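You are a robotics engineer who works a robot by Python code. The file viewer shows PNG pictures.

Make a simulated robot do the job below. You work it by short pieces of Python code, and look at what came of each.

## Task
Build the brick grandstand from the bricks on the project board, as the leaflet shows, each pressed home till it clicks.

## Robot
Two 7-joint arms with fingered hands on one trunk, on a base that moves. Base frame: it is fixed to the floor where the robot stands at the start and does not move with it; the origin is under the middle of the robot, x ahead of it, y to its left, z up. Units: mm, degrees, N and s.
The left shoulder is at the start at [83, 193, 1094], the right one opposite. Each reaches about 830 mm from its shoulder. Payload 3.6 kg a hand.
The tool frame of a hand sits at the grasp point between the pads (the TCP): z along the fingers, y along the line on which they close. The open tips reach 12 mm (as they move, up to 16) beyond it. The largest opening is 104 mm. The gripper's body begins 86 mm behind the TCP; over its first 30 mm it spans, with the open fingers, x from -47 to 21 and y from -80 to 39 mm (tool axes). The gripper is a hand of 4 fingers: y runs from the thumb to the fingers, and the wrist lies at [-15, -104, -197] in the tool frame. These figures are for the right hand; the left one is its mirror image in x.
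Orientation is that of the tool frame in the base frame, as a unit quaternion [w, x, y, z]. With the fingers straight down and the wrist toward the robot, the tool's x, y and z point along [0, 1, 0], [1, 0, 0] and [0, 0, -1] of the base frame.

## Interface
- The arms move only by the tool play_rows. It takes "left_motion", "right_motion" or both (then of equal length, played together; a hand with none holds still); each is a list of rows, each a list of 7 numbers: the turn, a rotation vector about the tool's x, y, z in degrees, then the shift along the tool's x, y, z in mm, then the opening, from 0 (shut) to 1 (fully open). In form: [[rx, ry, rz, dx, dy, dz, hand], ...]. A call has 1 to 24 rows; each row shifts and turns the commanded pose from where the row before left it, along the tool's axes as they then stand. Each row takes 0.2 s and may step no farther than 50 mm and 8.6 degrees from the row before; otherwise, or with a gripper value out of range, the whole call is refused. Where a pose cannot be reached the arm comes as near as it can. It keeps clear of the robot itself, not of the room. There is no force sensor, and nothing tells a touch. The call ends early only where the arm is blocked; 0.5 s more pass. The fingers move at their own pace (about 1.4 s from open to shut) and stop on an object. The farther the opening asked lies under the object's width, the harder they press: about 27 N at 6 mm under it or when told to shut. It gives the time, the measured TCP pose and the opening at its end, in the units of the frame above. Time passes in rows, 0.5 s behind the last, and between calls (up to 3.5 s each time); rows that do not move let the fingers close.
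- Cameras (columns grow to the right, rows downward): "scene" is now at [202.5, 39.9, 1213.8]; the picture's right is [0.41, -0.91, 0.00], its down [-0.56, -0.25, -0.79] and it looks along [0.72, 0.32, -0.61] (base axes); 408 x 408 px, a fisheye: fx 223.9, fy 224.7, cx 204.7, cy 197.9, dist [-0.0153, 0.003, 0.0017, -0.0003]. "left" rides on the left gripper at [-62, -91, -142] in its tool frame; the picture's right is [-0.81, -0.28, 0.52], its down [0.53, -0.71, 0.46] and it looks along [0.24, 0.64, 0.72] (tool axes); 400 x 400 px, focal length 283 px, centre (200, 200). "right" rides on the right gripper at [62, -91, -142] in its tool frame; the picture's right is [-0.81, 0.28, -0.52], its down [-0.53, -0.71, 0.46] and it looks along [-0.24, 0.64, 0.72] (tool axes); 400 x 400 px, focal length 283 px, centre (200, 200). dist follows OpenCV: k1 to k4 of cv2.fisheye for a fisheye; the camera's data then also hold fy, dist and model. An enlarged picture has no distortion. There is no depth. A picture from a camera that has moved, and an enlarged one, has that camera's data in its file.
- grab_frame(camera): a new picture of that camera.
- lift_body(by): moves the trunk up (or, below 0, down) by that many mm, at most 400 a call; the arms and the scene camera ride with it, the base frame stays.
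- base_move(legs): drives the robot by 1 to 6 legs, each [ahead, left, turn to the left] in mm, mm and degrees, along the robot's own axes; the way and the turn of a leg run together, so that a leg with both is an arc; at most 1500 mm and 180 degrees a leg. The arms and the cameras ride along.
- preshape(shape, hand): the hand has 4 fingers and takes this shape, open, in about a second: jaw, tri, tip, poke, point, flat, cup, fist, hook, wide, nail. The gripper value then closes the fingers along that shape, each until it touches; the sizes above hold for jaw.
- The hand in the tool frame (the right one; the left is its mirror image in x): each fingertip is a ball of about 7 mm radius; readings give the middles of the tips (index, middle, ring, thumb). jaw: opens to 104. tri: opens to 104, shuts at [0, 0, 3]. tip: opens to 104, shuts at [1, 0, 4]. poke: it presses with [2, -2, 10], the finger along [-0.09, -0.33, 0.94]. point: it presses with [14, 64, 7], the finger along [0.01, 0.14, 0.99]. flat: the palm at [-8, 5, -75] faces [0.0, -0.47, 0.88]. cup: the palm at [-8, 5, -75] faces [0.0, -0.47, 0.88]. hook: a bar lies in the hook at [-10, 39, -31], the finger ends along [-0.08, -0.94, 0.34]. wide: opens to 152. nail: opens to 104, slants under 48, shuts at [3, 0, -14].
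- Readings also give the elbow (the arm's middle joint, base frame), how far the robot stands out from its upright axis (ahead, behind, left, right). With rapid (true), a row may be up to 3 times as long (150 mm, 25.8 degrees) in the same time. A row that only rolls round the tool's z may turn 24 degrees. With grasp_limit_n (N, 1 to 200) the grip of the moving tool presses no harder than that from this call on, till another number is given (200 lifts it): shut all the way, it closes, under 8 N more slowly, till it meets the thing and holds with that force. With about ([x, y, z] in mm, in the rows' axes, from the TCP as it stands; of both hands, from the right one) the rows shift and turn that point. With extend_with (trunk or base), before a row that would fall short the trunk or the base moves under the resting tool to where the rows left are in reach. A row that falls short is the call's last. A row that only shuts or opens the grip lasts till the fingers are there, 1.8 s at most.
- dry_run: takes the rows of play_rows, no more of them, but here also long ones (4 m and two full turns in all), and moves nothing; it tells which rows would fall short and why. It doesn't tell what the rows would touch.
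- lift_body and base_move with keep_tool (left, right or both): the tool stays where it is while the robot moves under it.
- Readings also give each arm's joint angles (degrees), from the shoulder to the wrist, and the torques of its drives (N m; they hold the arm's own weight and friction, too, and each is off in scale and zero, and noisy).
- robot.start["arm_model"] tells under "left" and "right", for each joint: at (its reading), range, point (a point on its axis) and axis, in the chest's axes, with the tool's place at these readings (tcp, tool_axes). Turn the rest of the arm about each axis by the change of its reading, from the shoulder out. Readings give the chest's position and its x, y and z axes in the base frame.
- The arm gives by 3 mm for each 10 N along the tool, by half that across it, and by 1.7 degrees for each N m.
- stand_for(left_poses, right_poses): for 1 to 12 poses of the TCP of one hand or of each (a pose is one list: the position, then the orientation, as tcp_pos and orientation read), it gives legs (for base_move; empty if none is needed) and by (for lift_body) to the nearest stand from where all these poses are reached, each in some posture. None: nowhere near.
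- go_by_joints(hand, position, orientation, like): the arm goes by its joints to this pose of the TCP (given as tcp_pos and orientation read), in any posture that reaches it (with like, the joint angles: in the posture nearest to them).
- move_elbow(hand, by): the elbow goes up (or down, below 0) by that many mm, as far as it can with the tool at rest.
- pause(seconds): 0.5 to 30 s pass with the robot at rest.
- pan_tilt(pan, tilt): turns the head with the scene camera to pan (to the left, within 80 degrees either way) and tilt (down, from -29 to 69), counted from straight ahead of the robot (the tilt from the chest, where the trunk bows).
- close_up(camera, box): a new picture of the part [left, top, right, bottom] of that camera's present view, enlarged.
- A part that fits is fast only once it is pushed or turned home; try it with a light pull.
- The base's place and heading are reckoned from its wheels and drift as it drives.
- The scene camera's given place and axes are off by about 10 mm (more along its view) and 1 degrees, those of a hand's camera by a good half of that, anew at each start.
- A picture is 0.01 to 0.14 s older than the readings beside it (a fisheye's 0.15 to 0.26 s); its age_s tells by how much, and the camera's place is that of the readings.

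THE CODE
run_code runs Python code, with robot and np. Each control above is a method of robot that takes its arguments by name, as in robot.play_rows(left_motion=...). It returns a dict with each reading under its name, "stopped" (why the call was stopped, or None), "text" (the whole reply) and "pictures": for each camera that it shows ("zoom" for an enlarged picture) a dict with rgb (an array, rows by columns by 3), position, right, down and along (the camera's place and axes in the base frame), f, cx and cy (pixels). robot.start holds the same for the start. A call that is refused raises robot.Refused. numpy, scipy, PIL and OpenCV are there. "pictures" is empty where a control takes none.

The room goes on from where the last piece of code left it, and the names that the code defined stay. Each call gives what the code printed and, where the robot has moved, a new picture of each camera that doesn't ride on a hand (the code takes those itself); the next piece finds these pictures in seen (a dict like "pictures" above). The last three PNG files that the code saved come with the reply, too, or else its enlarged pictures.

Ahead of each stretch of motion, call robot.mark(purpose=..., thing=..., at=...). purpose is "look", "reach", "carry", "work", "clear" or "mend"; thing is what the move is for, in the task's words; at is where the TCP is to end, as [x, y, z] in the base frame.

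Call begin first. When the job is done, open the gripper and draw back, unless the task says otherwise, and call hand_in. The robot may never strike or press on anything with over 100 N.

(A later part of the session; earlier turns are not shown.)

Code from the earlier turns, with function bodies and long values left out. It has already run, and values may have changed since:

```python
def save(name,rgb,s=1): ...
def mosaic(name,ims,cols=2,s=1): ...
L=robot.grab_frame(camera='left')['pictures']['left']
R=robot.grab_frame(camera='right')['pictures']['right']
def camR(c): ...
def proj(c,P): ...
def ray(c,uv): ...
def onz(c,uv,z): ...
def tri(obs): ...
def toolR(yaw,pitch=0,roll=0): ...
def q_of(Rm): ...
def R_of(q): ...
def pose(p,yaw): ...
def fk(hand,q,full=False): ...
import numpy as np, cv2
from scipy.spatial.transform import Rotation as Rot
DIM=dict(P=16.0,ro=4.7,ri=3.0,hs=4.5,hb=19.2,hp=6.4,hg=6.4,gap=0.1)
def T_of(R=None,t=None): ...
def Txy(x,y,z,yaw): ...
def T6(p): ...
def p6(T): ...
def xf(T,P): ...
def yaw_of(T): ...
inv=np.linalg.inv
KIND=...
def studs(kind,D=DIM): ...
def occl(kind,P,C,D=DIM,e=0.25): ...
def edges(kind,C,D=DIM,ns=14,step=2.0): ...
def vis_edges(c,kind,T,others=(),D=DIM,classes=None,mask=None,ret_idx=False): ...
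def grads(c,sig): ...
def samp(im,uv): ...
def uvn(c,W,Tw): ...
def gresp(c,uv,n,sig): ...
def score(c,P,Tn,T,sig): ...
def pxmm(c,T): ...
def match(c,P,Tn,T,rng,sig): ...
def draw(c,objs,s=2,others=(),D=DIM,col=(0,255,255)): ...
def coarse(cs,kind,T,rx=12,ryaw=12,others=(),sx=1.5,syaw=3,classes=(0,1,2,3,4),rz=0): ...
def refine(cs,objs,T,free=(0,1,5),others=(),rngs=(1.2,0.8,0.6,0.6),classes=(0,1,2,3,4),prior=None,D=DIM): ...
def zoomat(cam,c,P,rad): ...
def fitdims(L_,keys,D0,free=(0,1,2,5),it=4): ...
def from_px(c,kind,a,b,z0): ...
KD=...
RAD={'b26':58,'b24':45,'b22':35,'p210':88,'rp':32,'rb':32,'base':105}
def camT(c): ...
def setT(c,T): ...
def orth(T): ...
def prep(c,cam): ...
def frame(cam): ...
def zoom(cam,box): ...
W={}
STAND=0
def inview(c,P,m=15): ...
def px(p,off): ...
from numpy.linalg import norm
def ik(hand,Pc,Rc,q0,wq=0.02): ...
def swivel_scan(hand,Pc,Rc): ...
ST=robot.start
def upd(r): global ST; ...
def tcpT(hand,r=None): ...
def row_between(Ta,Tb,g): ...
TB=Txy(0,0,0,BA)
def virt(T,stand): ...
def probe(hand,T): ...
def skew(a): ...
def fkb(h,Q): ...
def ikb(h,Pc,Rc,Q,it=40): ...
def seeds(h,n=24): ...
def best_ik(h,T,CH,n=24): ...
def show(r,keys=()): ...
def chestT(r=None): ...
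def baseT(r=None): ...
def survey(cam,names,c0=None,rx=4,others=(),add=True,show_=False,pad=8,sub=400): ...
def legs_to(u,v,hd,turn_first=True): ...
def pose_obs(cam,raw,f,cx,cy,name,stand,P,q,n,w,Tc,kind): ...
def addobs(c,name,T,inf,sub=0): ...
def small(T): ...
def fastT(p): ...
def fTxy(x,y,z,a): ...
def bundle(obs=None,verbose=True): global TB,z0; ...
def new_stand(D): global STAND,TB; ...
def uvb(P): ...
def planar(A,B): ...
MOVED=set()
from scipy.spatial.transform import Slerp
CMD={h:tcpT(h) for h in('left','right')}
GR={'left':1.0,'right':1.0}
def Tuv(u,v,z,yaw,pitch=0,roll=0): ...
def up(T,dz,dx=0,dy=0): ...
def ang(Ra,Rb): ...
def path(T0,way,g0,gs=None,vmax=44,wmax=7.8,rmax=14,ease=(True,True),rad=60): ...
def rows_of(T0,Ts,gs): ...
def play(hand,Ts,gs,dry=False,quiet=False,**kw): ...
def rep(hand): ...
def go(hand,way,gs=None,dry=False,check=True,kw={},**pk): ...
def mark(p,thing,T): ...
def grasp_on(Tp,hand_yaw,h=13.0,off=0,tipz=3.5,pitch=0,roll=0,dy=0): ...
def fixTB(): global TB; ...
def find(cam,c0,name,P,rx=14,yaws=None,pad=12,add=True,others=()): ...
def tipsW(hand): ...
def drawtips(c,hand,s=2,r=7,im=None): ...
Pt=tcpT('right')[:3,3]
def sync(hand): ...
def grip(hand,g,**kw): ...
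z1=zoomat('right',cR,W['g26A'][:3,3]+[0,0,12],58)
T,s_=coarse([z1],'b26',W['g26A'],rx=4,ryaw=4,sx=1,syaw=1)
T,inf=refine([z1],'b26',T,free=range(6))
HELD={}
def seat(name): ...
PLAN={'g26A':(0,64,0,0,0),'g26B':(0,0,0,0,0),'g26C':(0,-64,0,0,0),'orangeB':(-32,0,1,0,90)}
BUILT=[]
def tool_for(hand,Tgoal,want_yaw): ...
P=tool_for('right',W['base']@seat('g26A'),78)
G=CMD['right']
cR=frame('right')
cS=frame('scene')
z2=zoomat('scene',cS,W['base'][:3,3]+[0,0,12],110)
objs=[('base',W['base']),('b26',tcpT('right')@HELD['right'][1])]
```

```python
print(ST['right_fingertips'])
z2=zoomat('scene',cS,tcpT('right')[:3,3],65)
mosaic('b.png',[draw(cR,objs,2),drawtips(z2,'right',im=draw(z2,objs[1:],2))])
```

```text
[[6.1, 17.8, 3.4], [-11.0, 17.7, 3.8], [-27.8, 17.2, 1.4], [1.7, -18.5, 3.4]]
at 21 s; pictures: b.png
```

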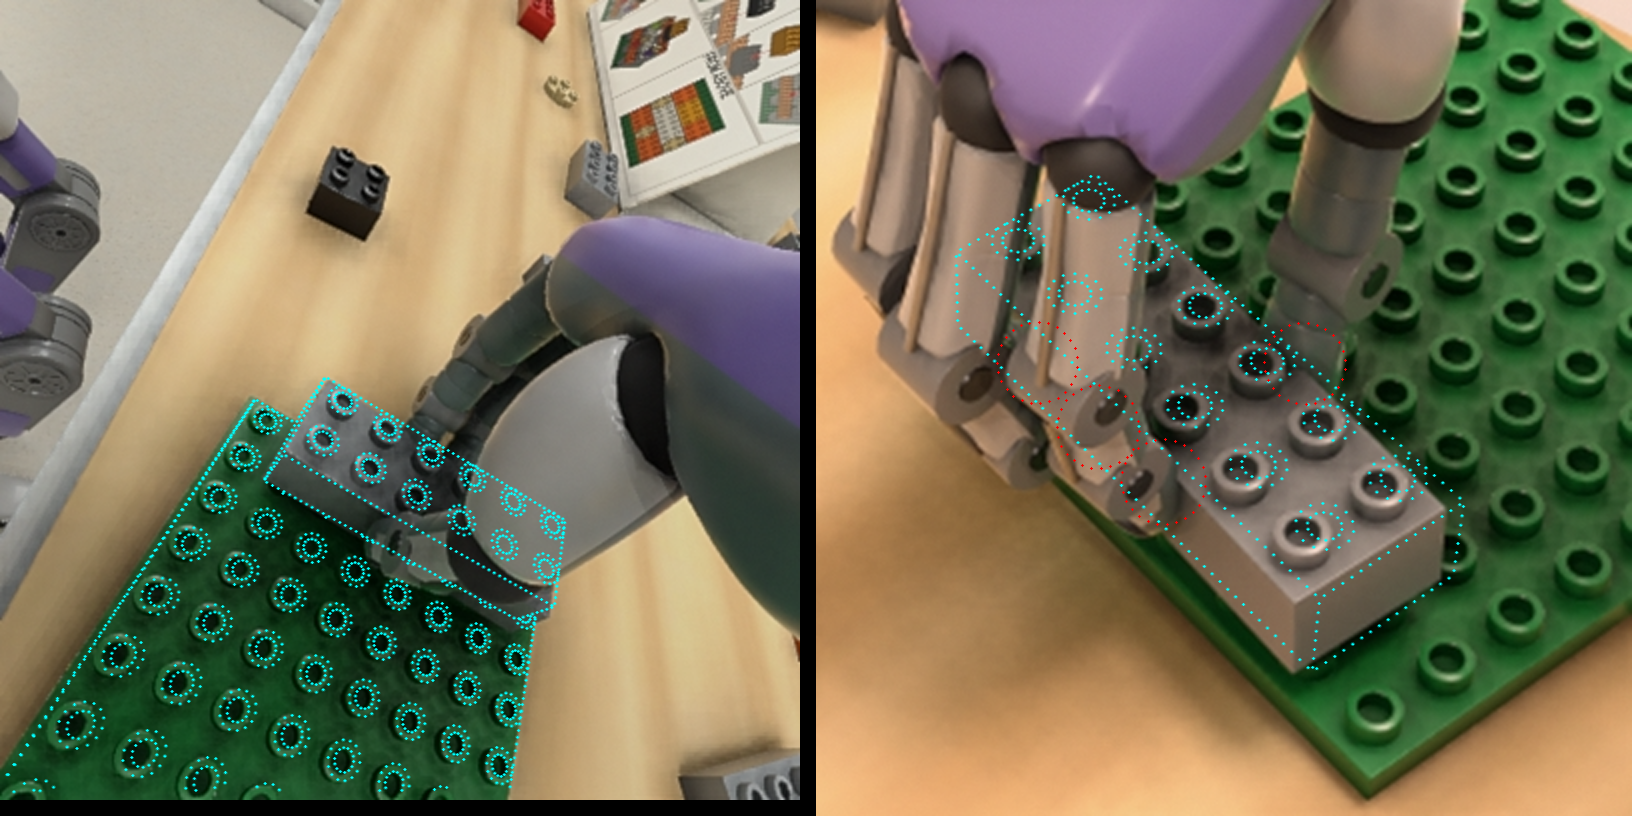

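```python
src4=r'''
MASKS={'jaw':[np.array([(545,300),(550,258),(568,224),(600,213),(640,216),(720,236),(800,244),(800,636),(766,608),(726,558),(690,497),(642,540),(557,596),(527,616),(483,616),(455,599),(423,601),(377,583),(361,545),(372,516),(420,508),(458,506),(464,463),(492,412),(537,374),(560,350)])/2,
              np.array([(550,250),(522,258),(466,312),(436,362),(408,388),(408,422),(470,464),(565,355)])/2]}
def setmask(c,polys):
    c=dict(c); N=c['rgb'].shape[0]; m=np.zeros((N,N),np.uint8)
    for p in polys:
        p=np.array(p,float)
        if c['cam']=='left': p=np.c_[400-p[:,0],p[:,1]]
        cv2.fillPoly(m,[np.round((p-200)/283.3*c['f']+[c['cx'],c['cy']]).astype(np.int32)],1)
    c['mask']=m>0; return c
def capmask(c,caps):
    "mask of capsules (A,B,r) given in the base frame"
    c=dict(c); N=c['rgb'].shape[0]; m=np.zeros((N,N),np.uint8)
    for A,B,r in caps:
        for t in np.linspace(0,1,12):
            P=A+(B-A)*t; d=(P-c['position'])@c['along']
            if d>25: u=proj(c,P)[0]; cv2.circle(m,(int(u[0]),int(u[1])),int(r*c['f']/d*1.08),1,-1)
    c['mask']=(m>0)|c.get('mask',False); return c
def handcaps(hand):
    T=tcpT(hand); s=1 if hand=='right' else -1; tp=np.array(ST[hand+'_fingertips'],float); m=np.array([s,1,1]); caps=[]
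    for i in range(3):
        t=tp[i]+[0,3,0]; k=np.array([tp[i][0],max(t[1]+12,36),t[2]-28]); b=np.array([tp[i][0],28,-78]); caps+=[(t,k,9),(k,b,10)]
    t=tp[3]+[0,-4,0]; k=t+[0,-12,-24]; caps+=[(t,k,10),(k,np.array([0,-48,-58]),11),(np.array([0,-48,-58]),np.array([-3,-55,-100])*m,19)]
    for x in(2,-26): caps+=[(np.array([x,20,-85])*m,np.array([x*.6-5,-70,-160])*m,22)]
    caps+=[(np.array([-15,-70,-160])*m,np.array([-15,-104,-197])*m,40),(np.array([62,-91,-142])*m,np.array([66,-102,-154])*m,22),(np.array([62,-95,-150])*m,np.array([0,-90,-170])*m,12)]
    return [(xf(T,a),xf(T,b),r) for a,b,r in caps]
def struct(extra=()): return [('base',np.eye(4))]+[(KD[n],seat(n)) for n in list(BUILT)+list(extra)]
def absobj(Tb,extra=()): return [(k,Tb@T) for k,T in struct(extra)]
def brief(inf): return 'n %d/%d rms %.2f sd %s'%(inf['n'],inf['tot'],inf['rms'],inf['sd'])
def fit_held(hand,cs,T0,kind,others=(),search=True):
    T=T0
    if search: T,s_=coarse(cs,kind,T0,rx=3,ryaw=5,sx=1,syaw=1.25,rz=2,others=others)
    T,inf=refine(cs,kind,T,free=range(6),others=others,rngs=(1.6,1.2,0.9,0.7,0.6,0.6),prior=[8,8,8,12,12,12]); return T,inf
def fit_struct(cs,Tb,others=(),search=True,extra=()):
    T=Tb; ob=struct(extra)
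    if search:
        k,Tr=ob[0] if len(ob)<4 else max(ob,key=lambda o:(len(vis_edges(cs[0],o[0],Tb@o[1],[(a,Tb@b) for a,b in ob if b is not o[1]]+list(others))[0])))
        Tk,s_=coarse(cs,k,Tb@Tr,rx=3,ryaw=1,sx=1,syaw=0.5,others=[(a,Tb@b) for a,b in ob if b is not Tr]+list(others)); T=Tk@inv(Tr)
    return refine(cs,ob,T,free=range(6),others=others,rngs=(1.4,1.0,0.7,0.6),prior=[8,8,4,.4,.4,3])
def relerr(name,Tb,Th):
    n=4 if KIND[KD[name]][0]==2 else 2; S=Tb@seat(name)
    Th2=min([Th@Txy(0,0,0,360/n*i) for i in range(n)],key=lambda T:ang(T[:3,:3],S[:3,:3]))
    Sb=T_of(Tb[:3,:3],S[:3,3]); return np.r_[xf(inv(Sb),Th2[:3,3]),np.degrees(Tb[:3,:3].T@Rot.from_matrix(Th2[:3,:3]@S[:3,:3].T).as_rotvec())]
MEAS={}
def measure(hand,mk='jaw',scene=True,search=True,img='m.png',rs=75):
    name,H=HELD[hand]; kind=KD[name]; Tt=tcpT(hand); Th=Tt@H; c0=frame(hand); polys=MASKS[mk]
    ctr=Th[:3,3]+[0,0,10]
    if kind=='p210': ctr=ctr+Tt[:3,0]*(25 if hand=='right' else -25)
    z1=zoomat(hand,c0,ctr,min(RAD[kind],62)+2); z2=zoomat(hand,c0,(W['base'][:3,3]+(W['base']@seat(name))[:3,3])/2,rs)
    Th,i1=fit_held(hand,[setmask(z1,polys[:1]),setmask(z2,polys[:1])],Th,kind,search=search)
    Tb,i2=fit_struct([setmask(z1,polys),setmask(z2,polys)],W['base'],[(kind,Th)],search=search)
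    e=relerr(name,Tb,Th); print('held',brief(i1),'moved in hand',p6(inv(H)@inv(Tt)@Th)); print('struct',brief(i2),'vs map',p6(inv(W['base'])@Tb)); print('ERR hand cam',e)
    HELD[hand]=(name,inv(Tt)@Th); MEAS.update(Tb=Tb,Th=Th,Tt=Tt,e=e,z1=z1,z2=z2,i2=i2)
    ims=[draw(setmask(z1,polys[:1]),[(kind,Th)],2),draw(setmask(z2,polys),absobj(Tb),2,others=[(kind,Th)])]
    if scene:
        cs=frame('scene')
        if inview(cs,Th[:3,3]):
            z3=capmask(zoomat('scene',cs,Th[:3,3],max(RAD[kind]+8,55)),handcaps(hand))
            try:
                Tb3,i3=fit_struct([z3],W['base'],[(kind,Th)],search=search); T3=Tb3@inv(Tb)@Th
                Th3,i4=refine([z3],kind,T3,free=range(6),prior=[2,2,2,2,2,2]); print('ERR scene   ',relerr(name,Tb3,Th3),brief(i3),'|',brief(i4))
                ims.append(draw(z3,[(kind,Th3)]+absobj(Tb3),2))
            except Exception as ex: print('scene fit failed',ex); ims.append(cv2.resize(z3['rgb'],(816,816)))
    mosaic(img,ims,len(ims),1.0 if len(ims)<3 else 0.75); return e
def aim(hand,dz):
    "commanded pose that puts the held piece dz over its seat, from the last measurement"
    name,H=HELD[hand]; n=4 if KIND[KD[name]][0]==2 else 2; S=MEAS['Tb']@seat(name)@Txy(0,0,dz,0)
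    Tn=min([S@Txy(0,0,0,360/n*i)@inv(H) for i in range(n)],key=lambda T:ang(T[:3,:3],MEAS['Tt'][:3,:3]))
    return MEAS['cmd']@inv(MEAS['Tt'])@Tn
_m=measure
def measure(hand,**k):
    e=_m(hand,**k); MEAS['cmd']=CMD[hand].copy(); return e
'''
open('/workdir/meas.py','w').write(src4); exec(src4)
e=measure('right')
```

```text
held n 547/588 rms 0.69 sd [0.14 0.24 0.28 0.35 0.29 0.2 ] moved in hand [-0.06 -2.29 -1.3  -2.85  0.6  -3.24]
struct n 1495/1523 rms 0.75 sd [0.06 0.07 0.2  0.2  0.12 0.05] vs map [-1.79 -0.99  2.55 -0.17 -0.05 -0.01]
ERR hand cam [ 1.76 -1.14  8.52 -2.63  0.47 -2.8 ]
ERR scene    [ 2.22 -1.63  8.28 -2.88  0.37 -2.46] n 704/767 rms 0.70 sd [0.55 0.66 0.89 0.17 0.17 0.06] | n 280/289 rms 0.51 sd [0.79 0.63 1.09 0.45 0.37 0.21]
at 21 s; pictures: m.png
```

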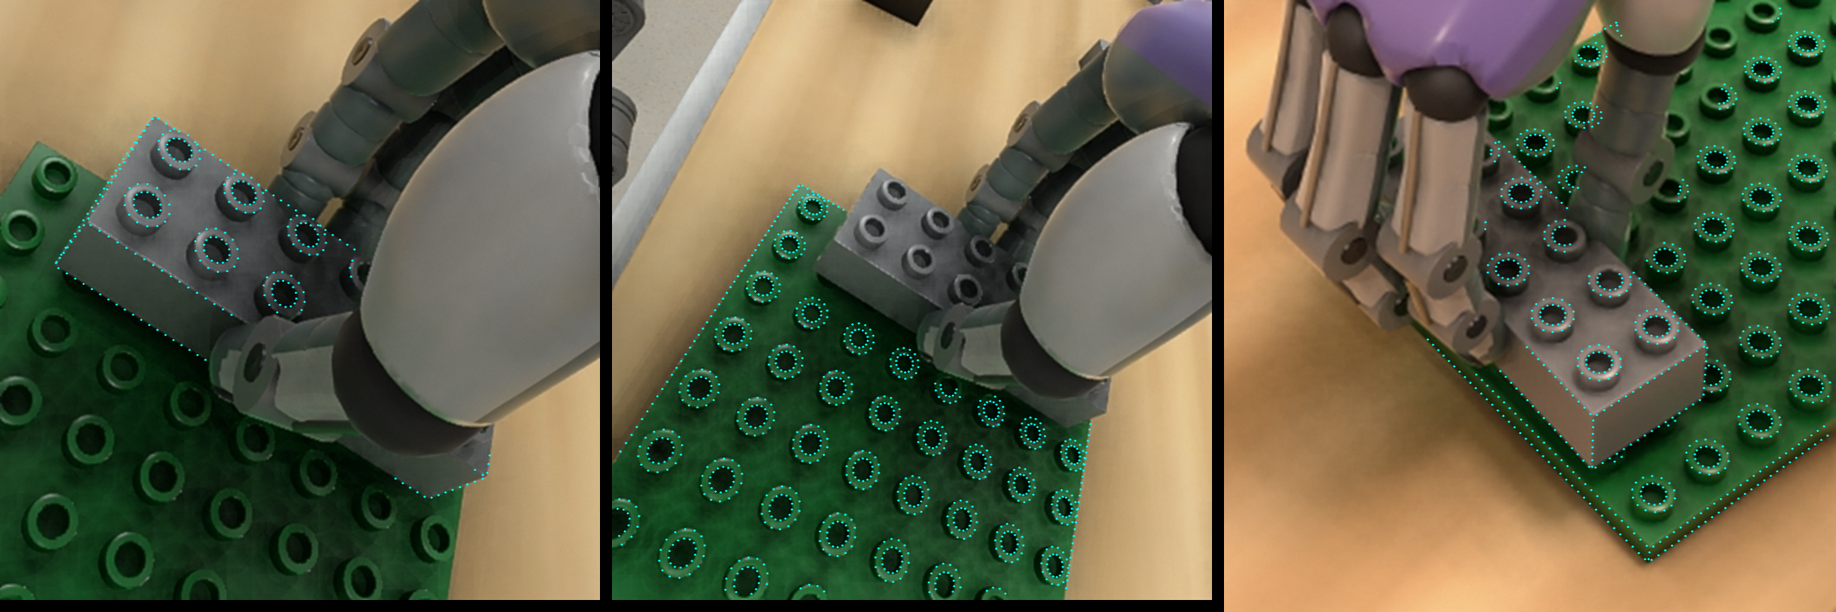

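```python
def addstruct():
    M=[m for m in MEAS['i2']['M']]; c=MEAS['z2']; M=[m for m in M if m[0]['f']==c['f']]
    P,q,n,w=[np.concatenate([m[i] for m in M]) for i in (1,2,3,4)]; k=M[0][5]
    pose_obs(c['cam'],c['raw'],c['f'],c['cx'],c['cy'],'base',STAND,P,q,n,w/np.hypot(.15*k,.4),inv(camT(c))@MEAS['Tb'],'base')
addstruct()
A=aim('right',6.0); print(p6(inv(CMD['right'])@A))
go('right',[A],check=False)
e=measure('right',search=False)
```

```text
[ 1.76  0.18  2.64 -2.41 -0.55 -2.98]
right t 22.4 uv [ 552.34 -240.    888.  ] meas-cmd(tool) [-0.92  0.55  1.39 -0.11 -0.05 -0.2 ] w 22.4 q [118.3, 121.1, -107.9, 111.9, 124.8, -68.5, -84.0] elb [ 287. -384. 1162.] chest z 1181.9
held n 293/588 rms 1.18 sd [0.2  0.74 0.77 0.79 0.52 0.4 ] moved in hand [ 1.28  1.19 -3.23 -2.46 -1.25  0.44]
struct n 1512/1570 rms 0.75 sd [0.05 0.08 0.19 0.19 0.11 0.05] vs map [-0.81 -1.73  1.68 -0.16  0.11  0.02]
ERR hand cam [ 1.08  2.46  3.03 -2.4  -1.27  0.17]
ERR scene    [ 1.41  2.3   1.03 -2.4   0.53  0.17] n 658/714 rms 0.72 sd [0.59 0.7  0.95 0.18 0.19 0.06] | n 76/272 rms 1.01 sd [1.56 1.31 2.36 1.13 1.61 0.98]
at 22 s; pictures: scene, m.png
```

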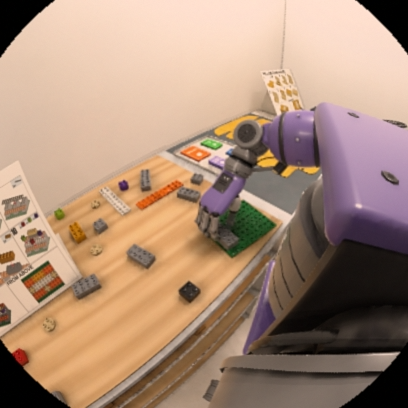

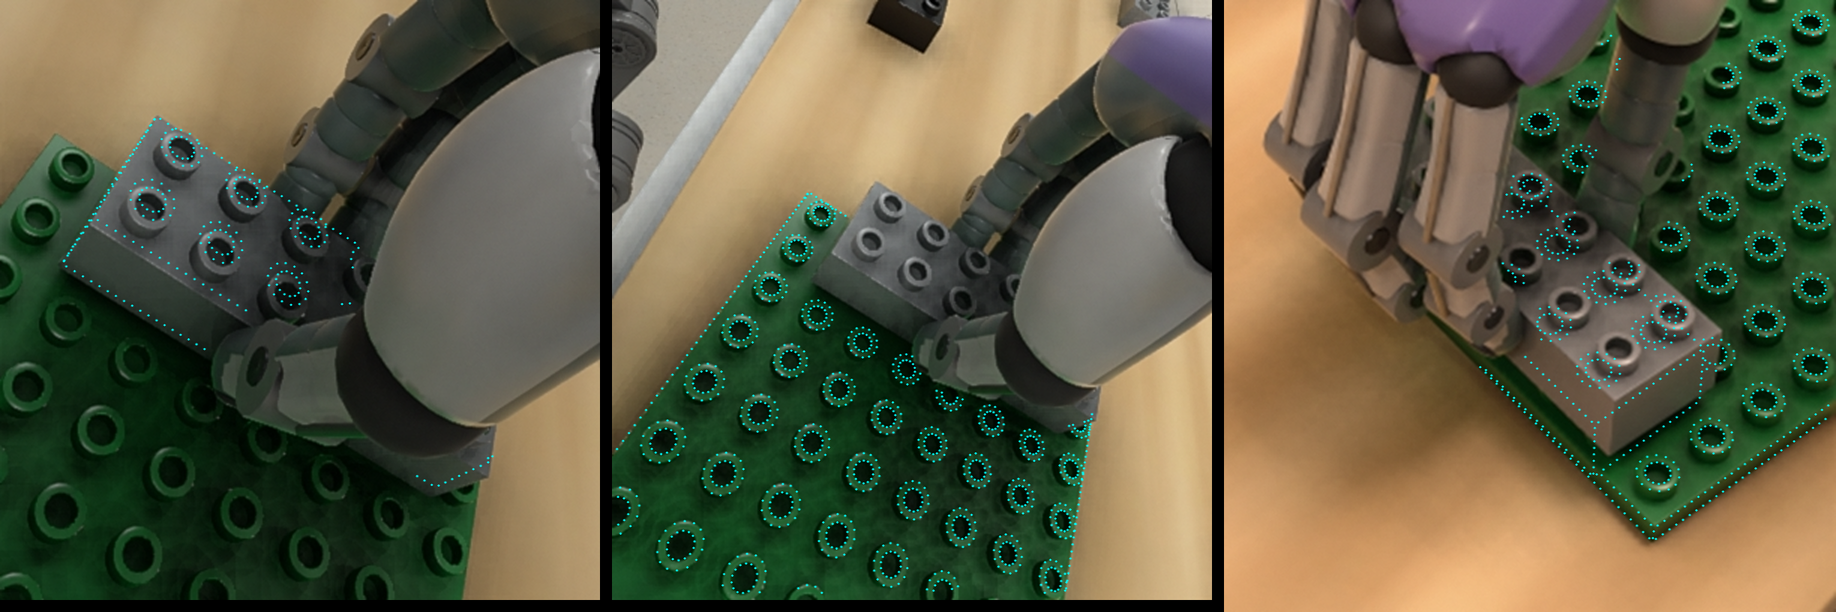

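```python
r=robot.grab_frame(camera='right'); print(r.keys()); c=prep(r['pictures']['right'],'right')
print(p6(inv(tcpT('right'))@c['raw']))
print(p6(inv(tcpT('right',robot.start))@orth(camT(R))), p6(inv(tcpT('left',robot.start))@orth(camT(L))))
X=inv(tcpT('right',robot.start))@orth(camT(R)); print(X.round(4)); print((inv(tcpT('left',robot.start))@orth(camT(L))).round(4))
print(p6(inv(tcpT('right'))@c['raw']@inv(X)))
```

```text
dict_keys(['stopped', 'text', 'taken', 'pictures'])
[  60.38  -92.19 -141.46  -33.2    48.31  142.55]
[  61.69  -90.5  -143.48  -33.17   48.25  142.51] [ -62.57  -91.68 -144.42  -33.19  -48.17 -142.49]
[[  -0.81   -0.53   -0.24   61.69]
 [   0.28   -0.71    0.64  -90.5 ]
 [  -0.52    0.46    0.73 -143.48]
 [   0.      0.      0.      1.  ]]
[[  -0.81    0.53    0.24  -62.57]
 [  -0.28   -0.71    0.64  -91.68]
 [   0.52    0.46    0.73 -144.42]
 [   0.      0.      0.      1.  ]]
[-1.38 -1.63  1.95 -0.05  0.01  0.05]
at 22 s; pictures: none, as the robot has not moved
```

```python
XC={'right':T6(np.array([62,-91,-142.4,-33.19,48.24,142.52])),'left':T6(np.array([-62,-91,-142.4,-33.19,-48.24,-142.52]))}
def toolfrom(c): return c['raw']@inv(XC[c['cam']])
s=src4.split('MEAS={}')[1].replace("Tt=tcpT(hand); Th=Tt@H; c0=frame(hand);","c0=frame(hand); Tt=toolfrom(c0); Th=Tt@H;")
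exec(s); open('/workdir/meas2.py','w').write(s)
# held pose from the previous (good) picture
HELD['right']=('g26A',HELD['right'][1]@inv(T6(np.array([1.28,1.19,-3.23,-2.46,-1.25,0.44]))))
e=measure('right')
```

```text
held n 554/595 rms 0.62 sd [0.16 0.26 0.28 0.34 0.3  0.21] moved in hand [-1.15 -0.78  0.19  0.91  0.77  0.64]
struct n 1534/1575 rms 0.74 sd [0.05 0.08 0.19 0.18 0.11 0.05] vs map [-0.8  -1.72  1.66 -0.14  0.09  0.01]
ERR hand cam [ 0.26 -0.43  5.41  1.01  0.78  0.33]
ERR scene    [ 0.74 -1.17  5.12  0.68  0.38  0.29] n 662/719 rms 0.69 sd [0.56 0.66 0.9  0.17 0.18 0.06] | n 267/276 rms 0.54 sd [0.78 0.77 1.11 0.46 0.4  0.26]
at 22 s; pictures: m.png
```

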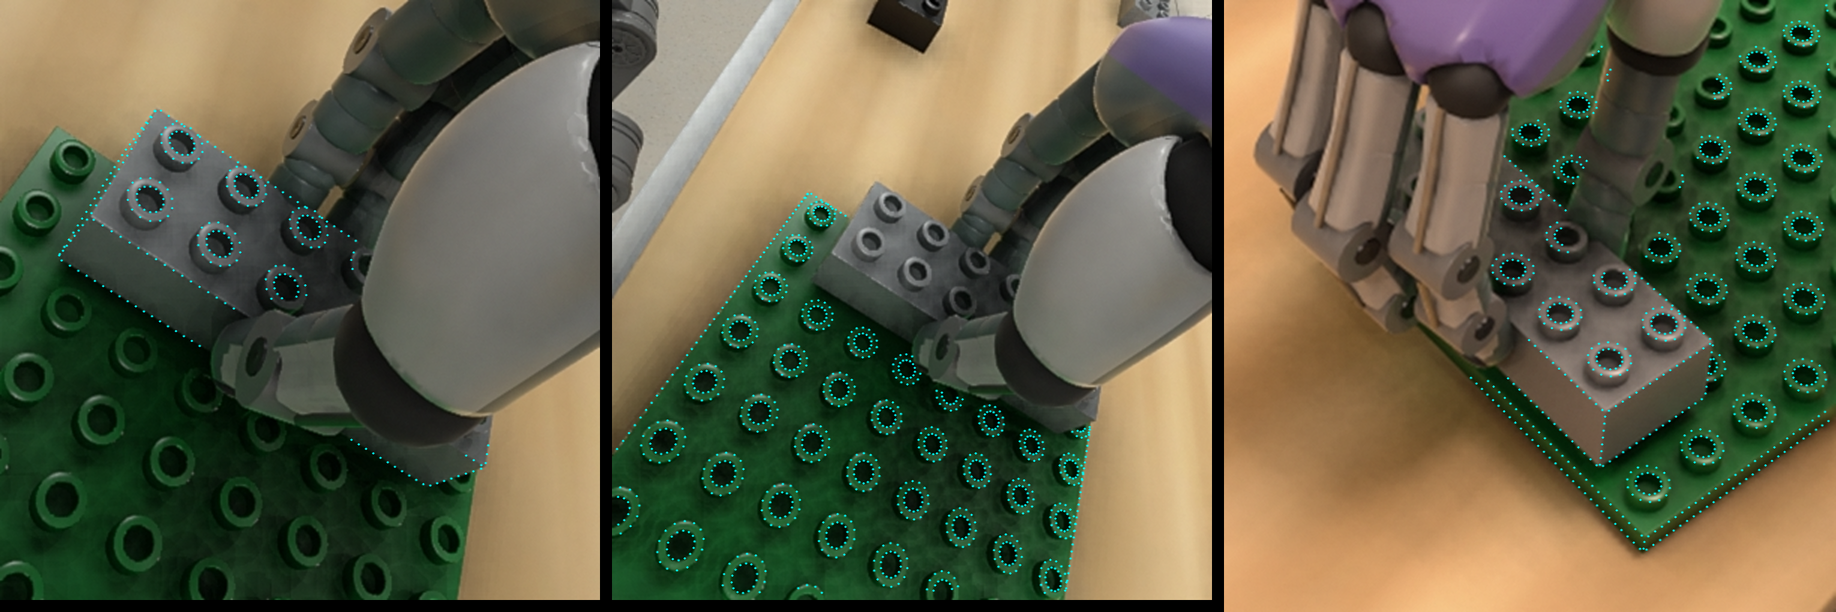

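```python
def line(hand,Ts,g=None,**kw): return play(hand,Ts,[GR[hand] if g is None else g]*len(Ts),**kw)
A0=up(aim('right',0),0,-0.15,0.3); mark('work','press the grey 2x6 brick home',A0)
tq0=np.array(ST['right_joint torques'])
line('right',[up(A0,4.5),up(A0,2.5),up(A0,0.5),up(A0,-2)])
print(np.array(ST['right_joint torques'])-tq0)
e=measure('right')
```

```text
right t 23.7 uv [ 552.57 -236.18  885.8 ] meas-cmd(tool) [-0.98  3.49 -3.84 -0.71 -0.33 -0.55] w 22.4 q [118.0, 121.2, -108.2, 113.1, 123.8, -66.9, -83.8] elb [ 292. -383. 1165.] chest z 1181.9
[-1.97  2.35 -2.66 -1.58 -2.16 -0.33 -0.12]
held n 533/585 rms 0.67 sd [0.17 0.29 0.31 0.36 0.32 0.22] moved in hand [-0.42  1.53  0.71 -0.63  0.23  0.96]
struct n 1533/1573 rms 0.74 sd [0.05 0.07 0.19 0.18 0.1  0.05] vs map [-0.99 -1.21  2.17 -0.06 -0.04 -0.  ]
ERR hand cam [-0.09  5.04  3.95 -0.06 -0.01  1.38]
ERR scene    [ 0.7   3.97  3.21 -0.56 -0.3   1.58] n 595/639 rms 0.66 sd [0.66 0.78 1.07 0.2  0.21 0.07] | n 255/265 rms 0.53 sd [0.84 0.86 1.28 0.48 0.41 0.27]
at 24 s; pictures: scene, m.png
```

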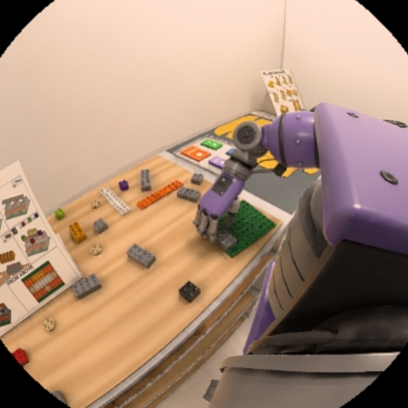

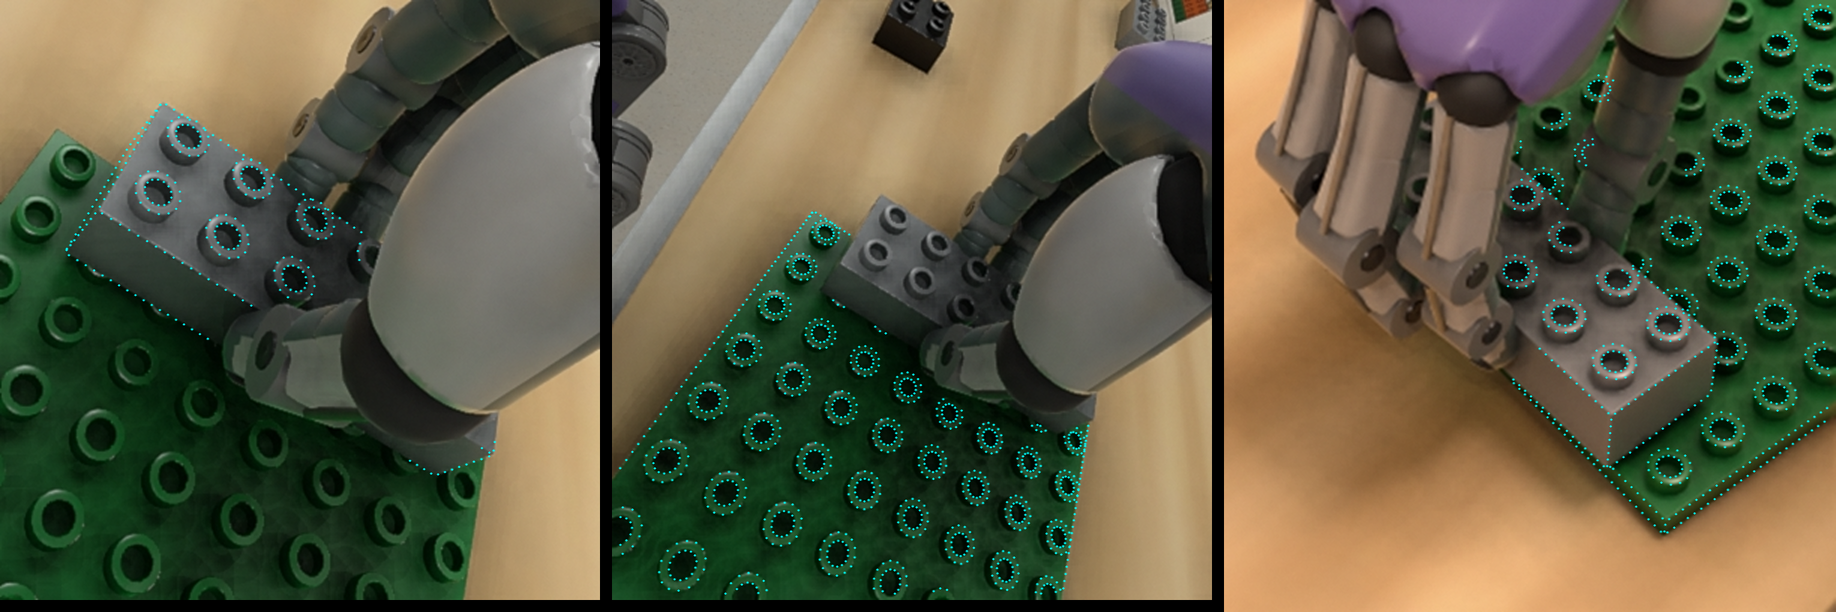

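```python
def jac(hand,r=None):
    r=r or ST; q=np.array(r[hand+'_joint angles'],float); P,Rt,A,Pp=fkb(hand,q[None]); CH=chestT(r)
    A=A[0]@CH[:3,:3].T; Pp=xf(CH,Pp[0]); P=xf(CH,P[0])
    return np.r_[np.cross(A,(P-Pp)/1000).T,A.T]
J=jac('right'); Rt=tcpT('right')[:3,:3]; dt=np.array(ST['right_joint torques'])-tq0
print(J.T@np.array([0,0,1,0,0,0]))
w=np.linalg.lstsq(J.T,-dt,rcond=None)[0]; print('wrench on the hand, tool axes',Rt.T@w[:3],Rt.T@w[3:],J.T@w+dt)
w=np.linalg.lstsq(J.T[:,:3],-dt,rcond=None)[0]; print('force only',Rt.T@w,J.T[:,:3]@w+dt)
print('FK vs reading',p6(inv(chestT()@T_of(fk('right',ST['right_joint angles'])[1],fk('right',ST['right_joint angles'])[0]))@tcpT('right')))
print(ST['right_fingertips'])
cS=frame('scene'); cR=frame('right'); Pc=xf(MEAS['Tb'],[-48,64,8])
mosaic('a.png',[zoomat('scene',cS,Pc,30)['rgb'],zoomat('right',cR,Pc,25)['rgb']],2,2)
```

```text
[ 0.16 -0.    0.26  0.06  0.11 -0.01  0.01]
wrench on the hand, tool axes [-4.76  4.89 -8.36] [-0.17  1.06 -0.41] [ 0.43  0.07 -0.2  -0.   -0.21 -0.21  0.15]
force only [-1.93  6.2  -7.15] [ 0.55  0.57 -0.26  0.38 -0.37  0.28 -0.05]
FK vs reading [-0.16 -0.46 -0.31 -0.05 -0.1   0.12]
[[6.6, 18.8, 4.1], [-10.5, 18.3, 3.9], [-28.4, 19.2, 0.0], [1.3, -17.5, 2.1]]
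at 24 s; pictures: a.png
```

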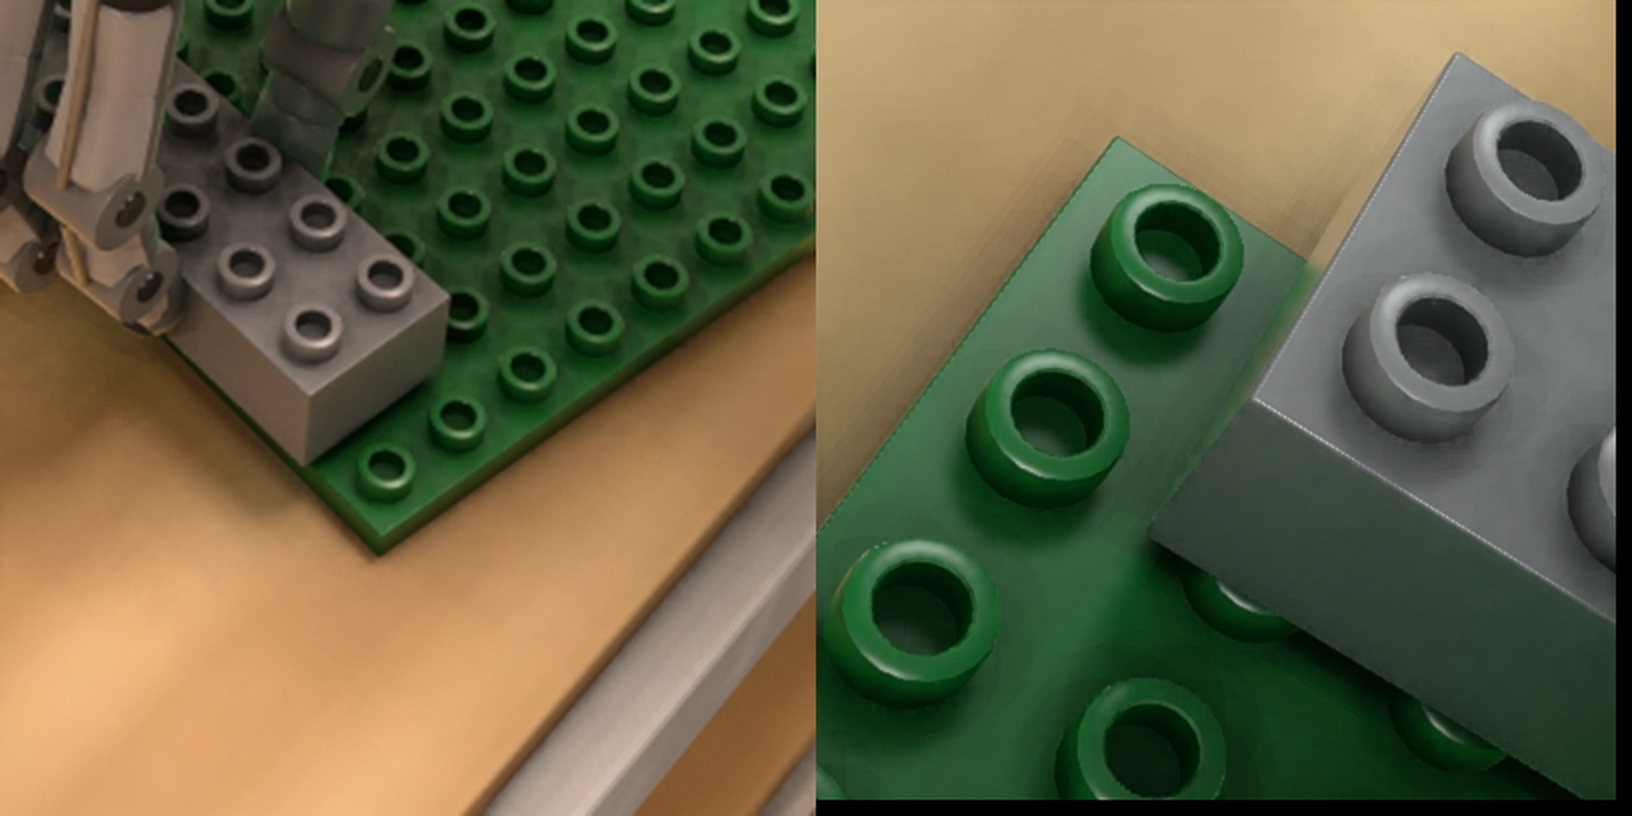

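```python
LOG=[]
def wrench(hand,tq0):
    J=jac(hand); dt=np.array(ST[hand+'_joint torques'])-tq0; s=np.array([.4,.4,.4,.3,.12,.1,.1])
    w=np.linalg.lstsq(J.T[:,:3]/s[:,None],-dt/s,rcond=None)[0]; return tcpT(hand)[:3,:3].T@w,dt
def log(hand,e=None):
    LOG.append(dict(hand=hand,cmd=CMD[hand].copy(),st={k:v for k,v in ST.items() if k not in('pictures','text')},e=e,Tt=MEAS.get('Tt')))
log('right',e); mark('mend','grey 2x6 brick',up(A0,5.5))
line('right',[up(A0,2),up(A0,5.3)]); print(wrench('right',tq0))
e=measure('right'); log('right',e)
```

```text
right t 24.6 uv [ 550.09 -239.14  887.5 ] meas-cmd(tool) [ 0.79  0.08  1.78 -0.51 -0.08 -0.43] w 21.6 q [117.8, 121.6, -107.4, 113.2, 123.8, -67.5, -83.5] elb [ 288. -383. 1165.] chest z 1181.1
(array([-0.63,  0.25,  0.81]), array([-0.4 ,  0.33,  0.  , -0.08,  0.13, -0.11,  0.04]))
held n 535/585 rms 0.68 sd [0.18 0.27 0.29 0.36 0.31 0.21] moved in hand [ 0.65 -0.91 -1.45  0.83 -0.03  0.45]
struct n 1585/1616 rms 0.74 sd [0.05 0.08 0.19 0.18 0.1  0.05] vs map [-2.65 -0.5   2.61 -0.11 -0.04  0.09]
ERR hand cam [-0.5   1.15  4.29  0.54  0.12  1.66]
ERR scene    [-0.14  0.66  3.85 -0.39 -0.13  2.22] n 625/662 rms 0.69 sd [0.61 0.74 1.   0.2  0.21 0.07] | n 264/273 rms 0.58 sd [0.74 0.79 1.13 0.49 0.41 0.27]
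at 25 s; pictures: scene, m.png
```

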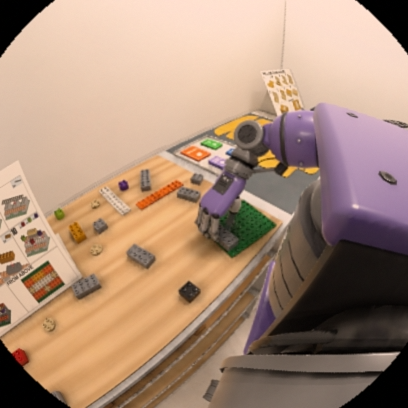

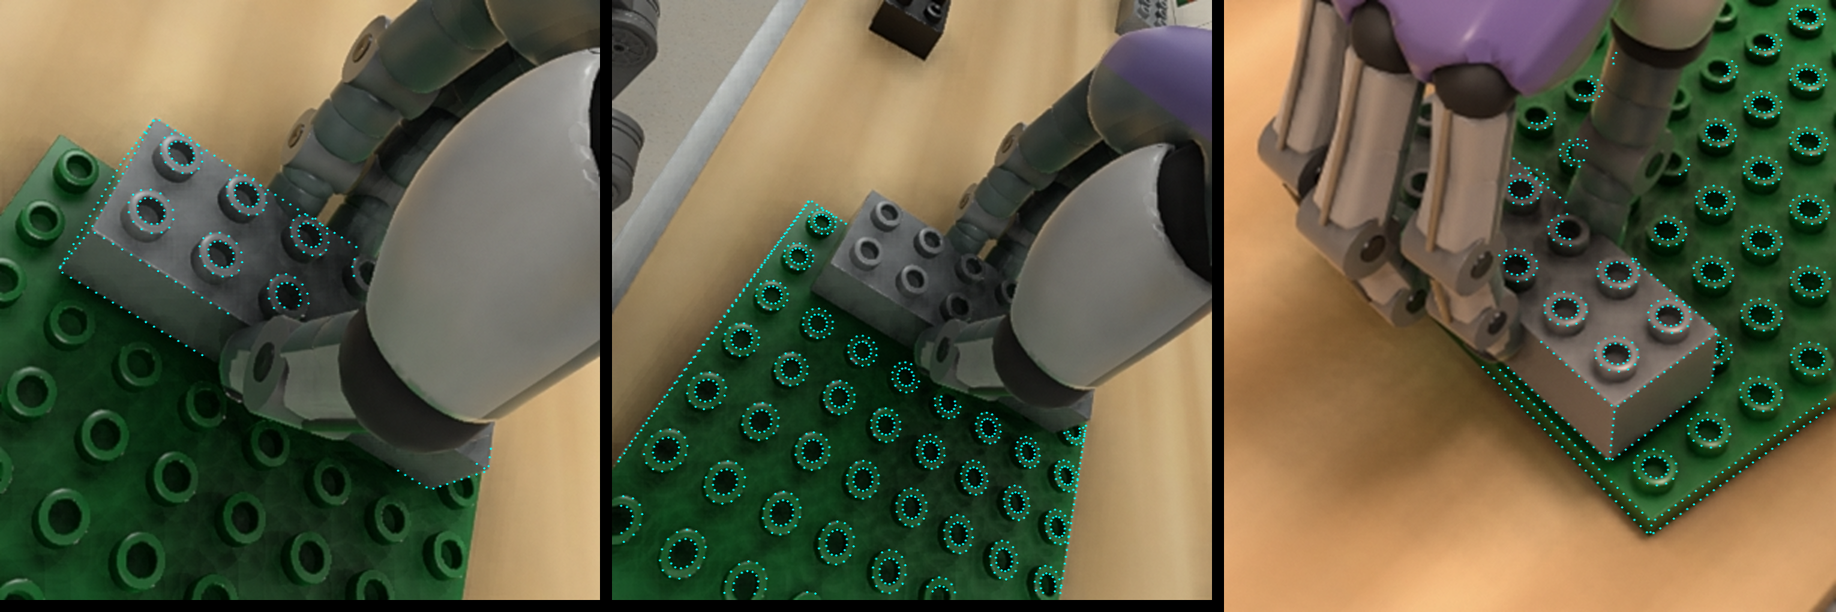

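```python
import io, contextlib
def qmeasure(hand,**k):
    with contextlib.redirect_stdout(io.StringIO()) as f: e=measure(hand,**k)
    print('\n'.join(l[:70] for l in f.getvalue().split('\n') if l.startswith('ERR'))); return e
A0=up(aim('right',0),0,-0.1,0.2); mark('work','press the grey 2x6 brick home',A0)
for dz in (4.6,3.4,2.2):
    line('right',[up(A0,dz)],quiet=True); print('dz',dz,'F',wrench('right',tq0)[0],p6(inv(CMD['right'])@tcpT('right')))
    e=qmeasure('right'); log('right',e)
```

```text
dz 4.6 F [-0.37  0.36  0.64] [ 0.68  0.87  1.88 -0.32 -0.   -0.48]
ERR hand cam [0.14 0.96 4.58 0.68 0.08 0.02]
ERR scene    [0.4  0.27 4.46 0.2  0.12 0.51] n 618/664 rms 0.67 sd [0.
dz 3.4 F [-0.42  3.85 -4.74] [-0.02  1.79 -1.15 -0.54 -0.13 -0.49]
ERR hand cam [ 0.11  0.41  2.79  2.92 -0.3  -0.1 ]
ERR scene    [ 0.59 -0.32  2.52  1.54 -0.27  0.11] n 640/693 rms 0.68 
dz 2.2 F [  1.72   2.2  -16.85] [-0.04  1.62 -6.36 -0.66 -0.14 -0.38]
ERR hand cam [ 0.13  0.55  1.32  5.97 -0.28 -0.08]
ERR scene    [ 0.5  -0.14  1.24  5.94 -0.25  0.12] n 679/764 rms 0.66
at 27 s; pictures: scene, m.png
```

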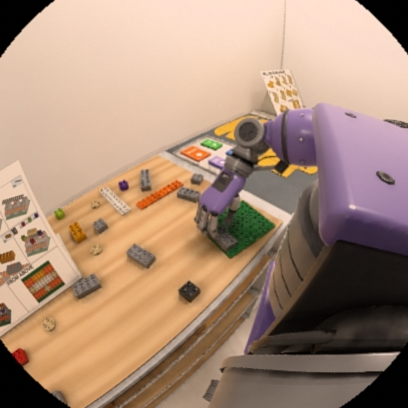

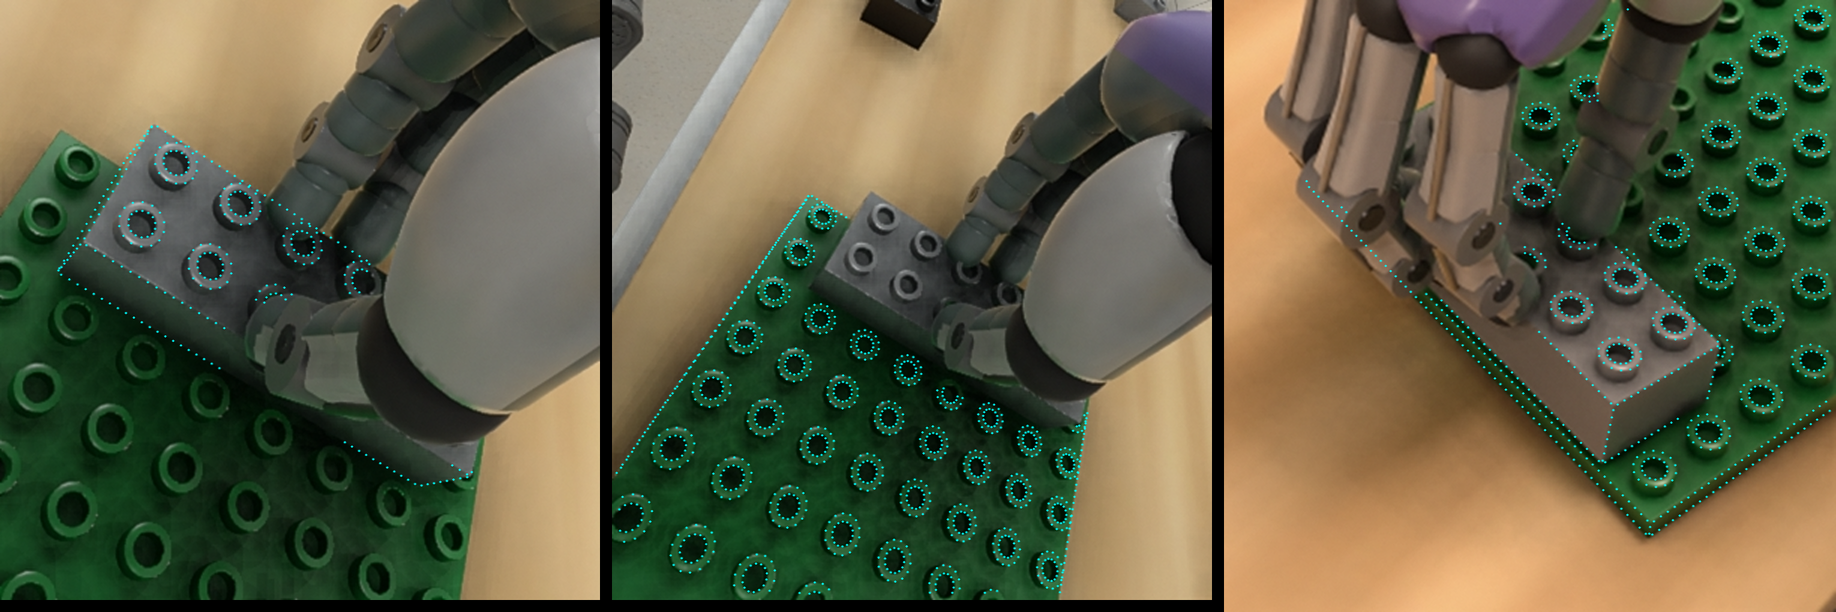

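```python
print(ST['right_fingertips'],ST['right_grip_width'], p6(HELD['right'][1]))
print(xf(inv(MEAS['Th']),xf(MEAS['Tt'],ST['right_fingertips'])))
for dz in (-1,-4):
    line('right',[up(A0,dz)],quiet=True); print('dz',dz,'F',wrench('right',tq0)[0],p6(inv(CMD['right'])@tcpT('right')),ST['right_grip_width'])
    e=qmeasure('right'); log('right',e)
    if abs(e[3])<1.5 and e[2]<0.6: break
```

```text
[[5.5, 15.2, 4.0], [-11.5, 18.5, 3.4], [-27.6, 17.4, 0.8], [-0.2, -13.8, 2.1]] 21.0 [ -5.43   0.32  27.39  -4.13 176.94  -6.96]
[[-10.5   16.19  22.7 ]
 [  6.33  20.28  22.16]
 [ 22.57  20.11  24.  ]
 [ -3.31 -12.28  26.54]]
dz -1 F [  2.5    3.63 -20.85] [ 0.56  2.54 -9.02 -0.53 -0.25 -0.37] 21.0
ERR hand cam [ 0.12  0.28 -0.11  0.19 -0.22 -0.13]
ERR scene    [ 0.49 -0.4  -0.5  -0.48 -0.14  0.05] n 707/754 rms 0.65
at 28 s; pictures: scene, m.png
```

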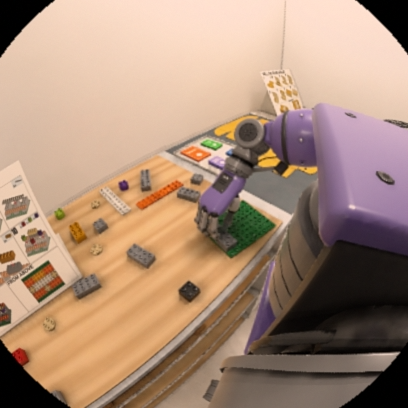

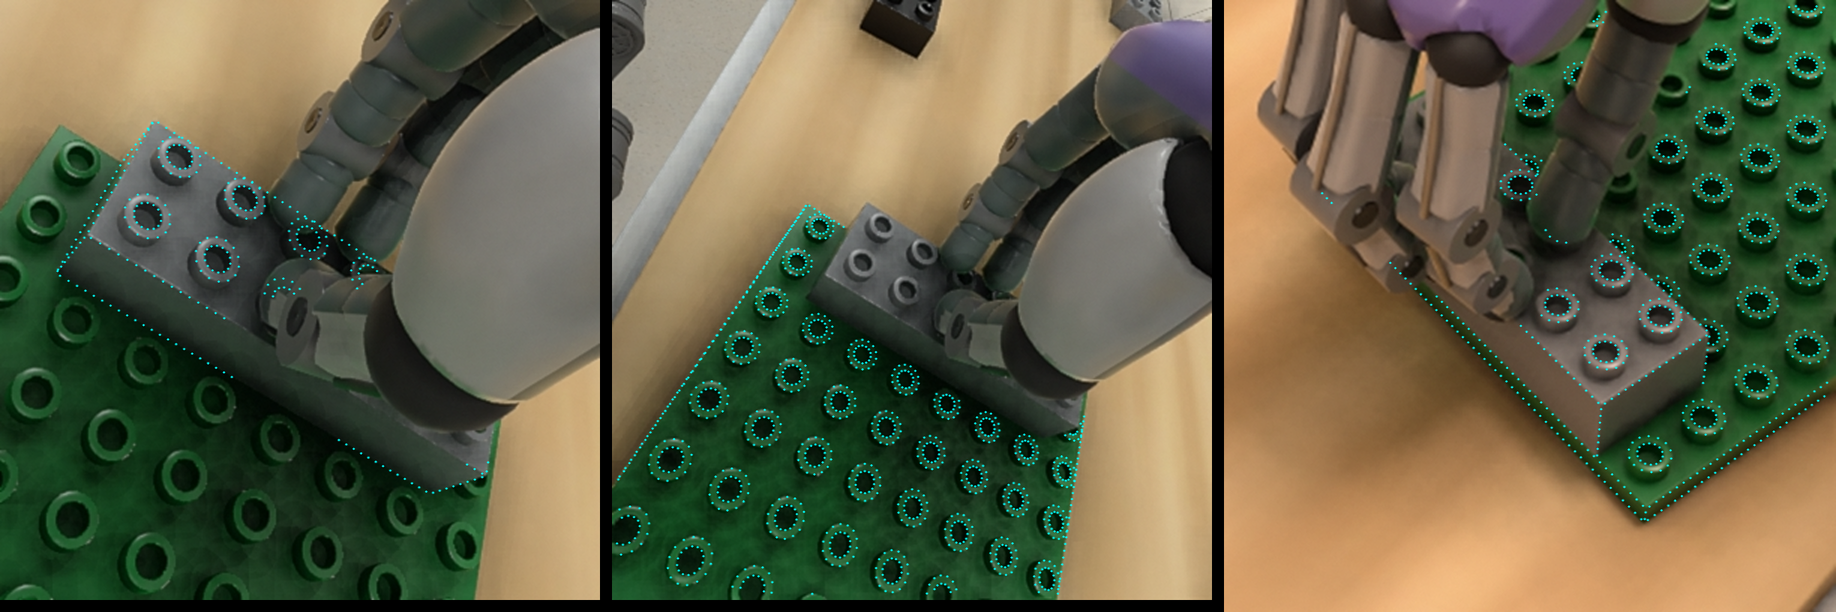

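```python
line('right',[up(A0,-4)],quiet=True); print('F',wrench('right',tq0)[0],p6(inv(CMD['right'])@tcpT('right')),ST['right_grip_width'])
e=qmeasure('right'); log('right',e); addstruct(); BUILT.append('g26A')
bundle(); fixTB()
def camat(hand,T):
    c=dict(f=283.3,cx=200,cy=200,rgb=np.zeros((400,400,3),np.uint8),cam=hand); setT(c,T@XC[hand]); return c
G=grasp_on(W['g26B'],55,h=11,off=4,roll=3)
for nm,T in {'hover50':up(G,50),'hover100':up(G,100),'via':Tuv(780,-260,970,68),'via2':Tuv(720,-250,970,72)}.items():
    print(nm,proj(camat('right',T),xf(TB,[[950,100,870],[960,200,870],[960,400,870]])).round().tolist())
```

```text
F [  3.71   1.55 -29.26] [  0.45   2.34 -12.13  -0.29  -0.35  -0.48] 20.6
ERR hand cam [ 0.11  0.23  0.06  0.21 -0.27 -0.07]
ERR scene    [ 0.47 -0.37 -0.46 -0.35 -0.2   0.06] n 702/737 rms 0.62 
left [-0.2   2.25  4.26 -0.14 -0.36 -0.09] sd [1.49 1.31 1.4  0.1  0.11 0.12]
right [-6.2   4.53 -1.61 -0.15  0.19  0.21] sd [1.02 1.18 1.41 0.09 0.08 0.1 ]
scene [-1.3  -2.91  8.97 -0.69 -0.15  0.75] sd [0.76 1.45 1.45 0.06 0.09 0.1 ]
z0 858.54 sd 2.01 chi2 med 1.3 bad [] view noise [0.22 0.25 0.47 0.05 0.04 0.04]
hover50 [[162.0, 19.0], [155.0, -17.0], [136.0, -76.0]]
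hover100 [[150.0, 50.0], [145.0, 14.0], [128.0, -47.0]]
via [[244.0, 93.0], [241.0, 62.0], [231.0, 10.0]]
via2 [[280.0, 120.0], [277.0, 89.0], [266.0, 38.0]]
at 28 s; pictures: scene, m.png
```

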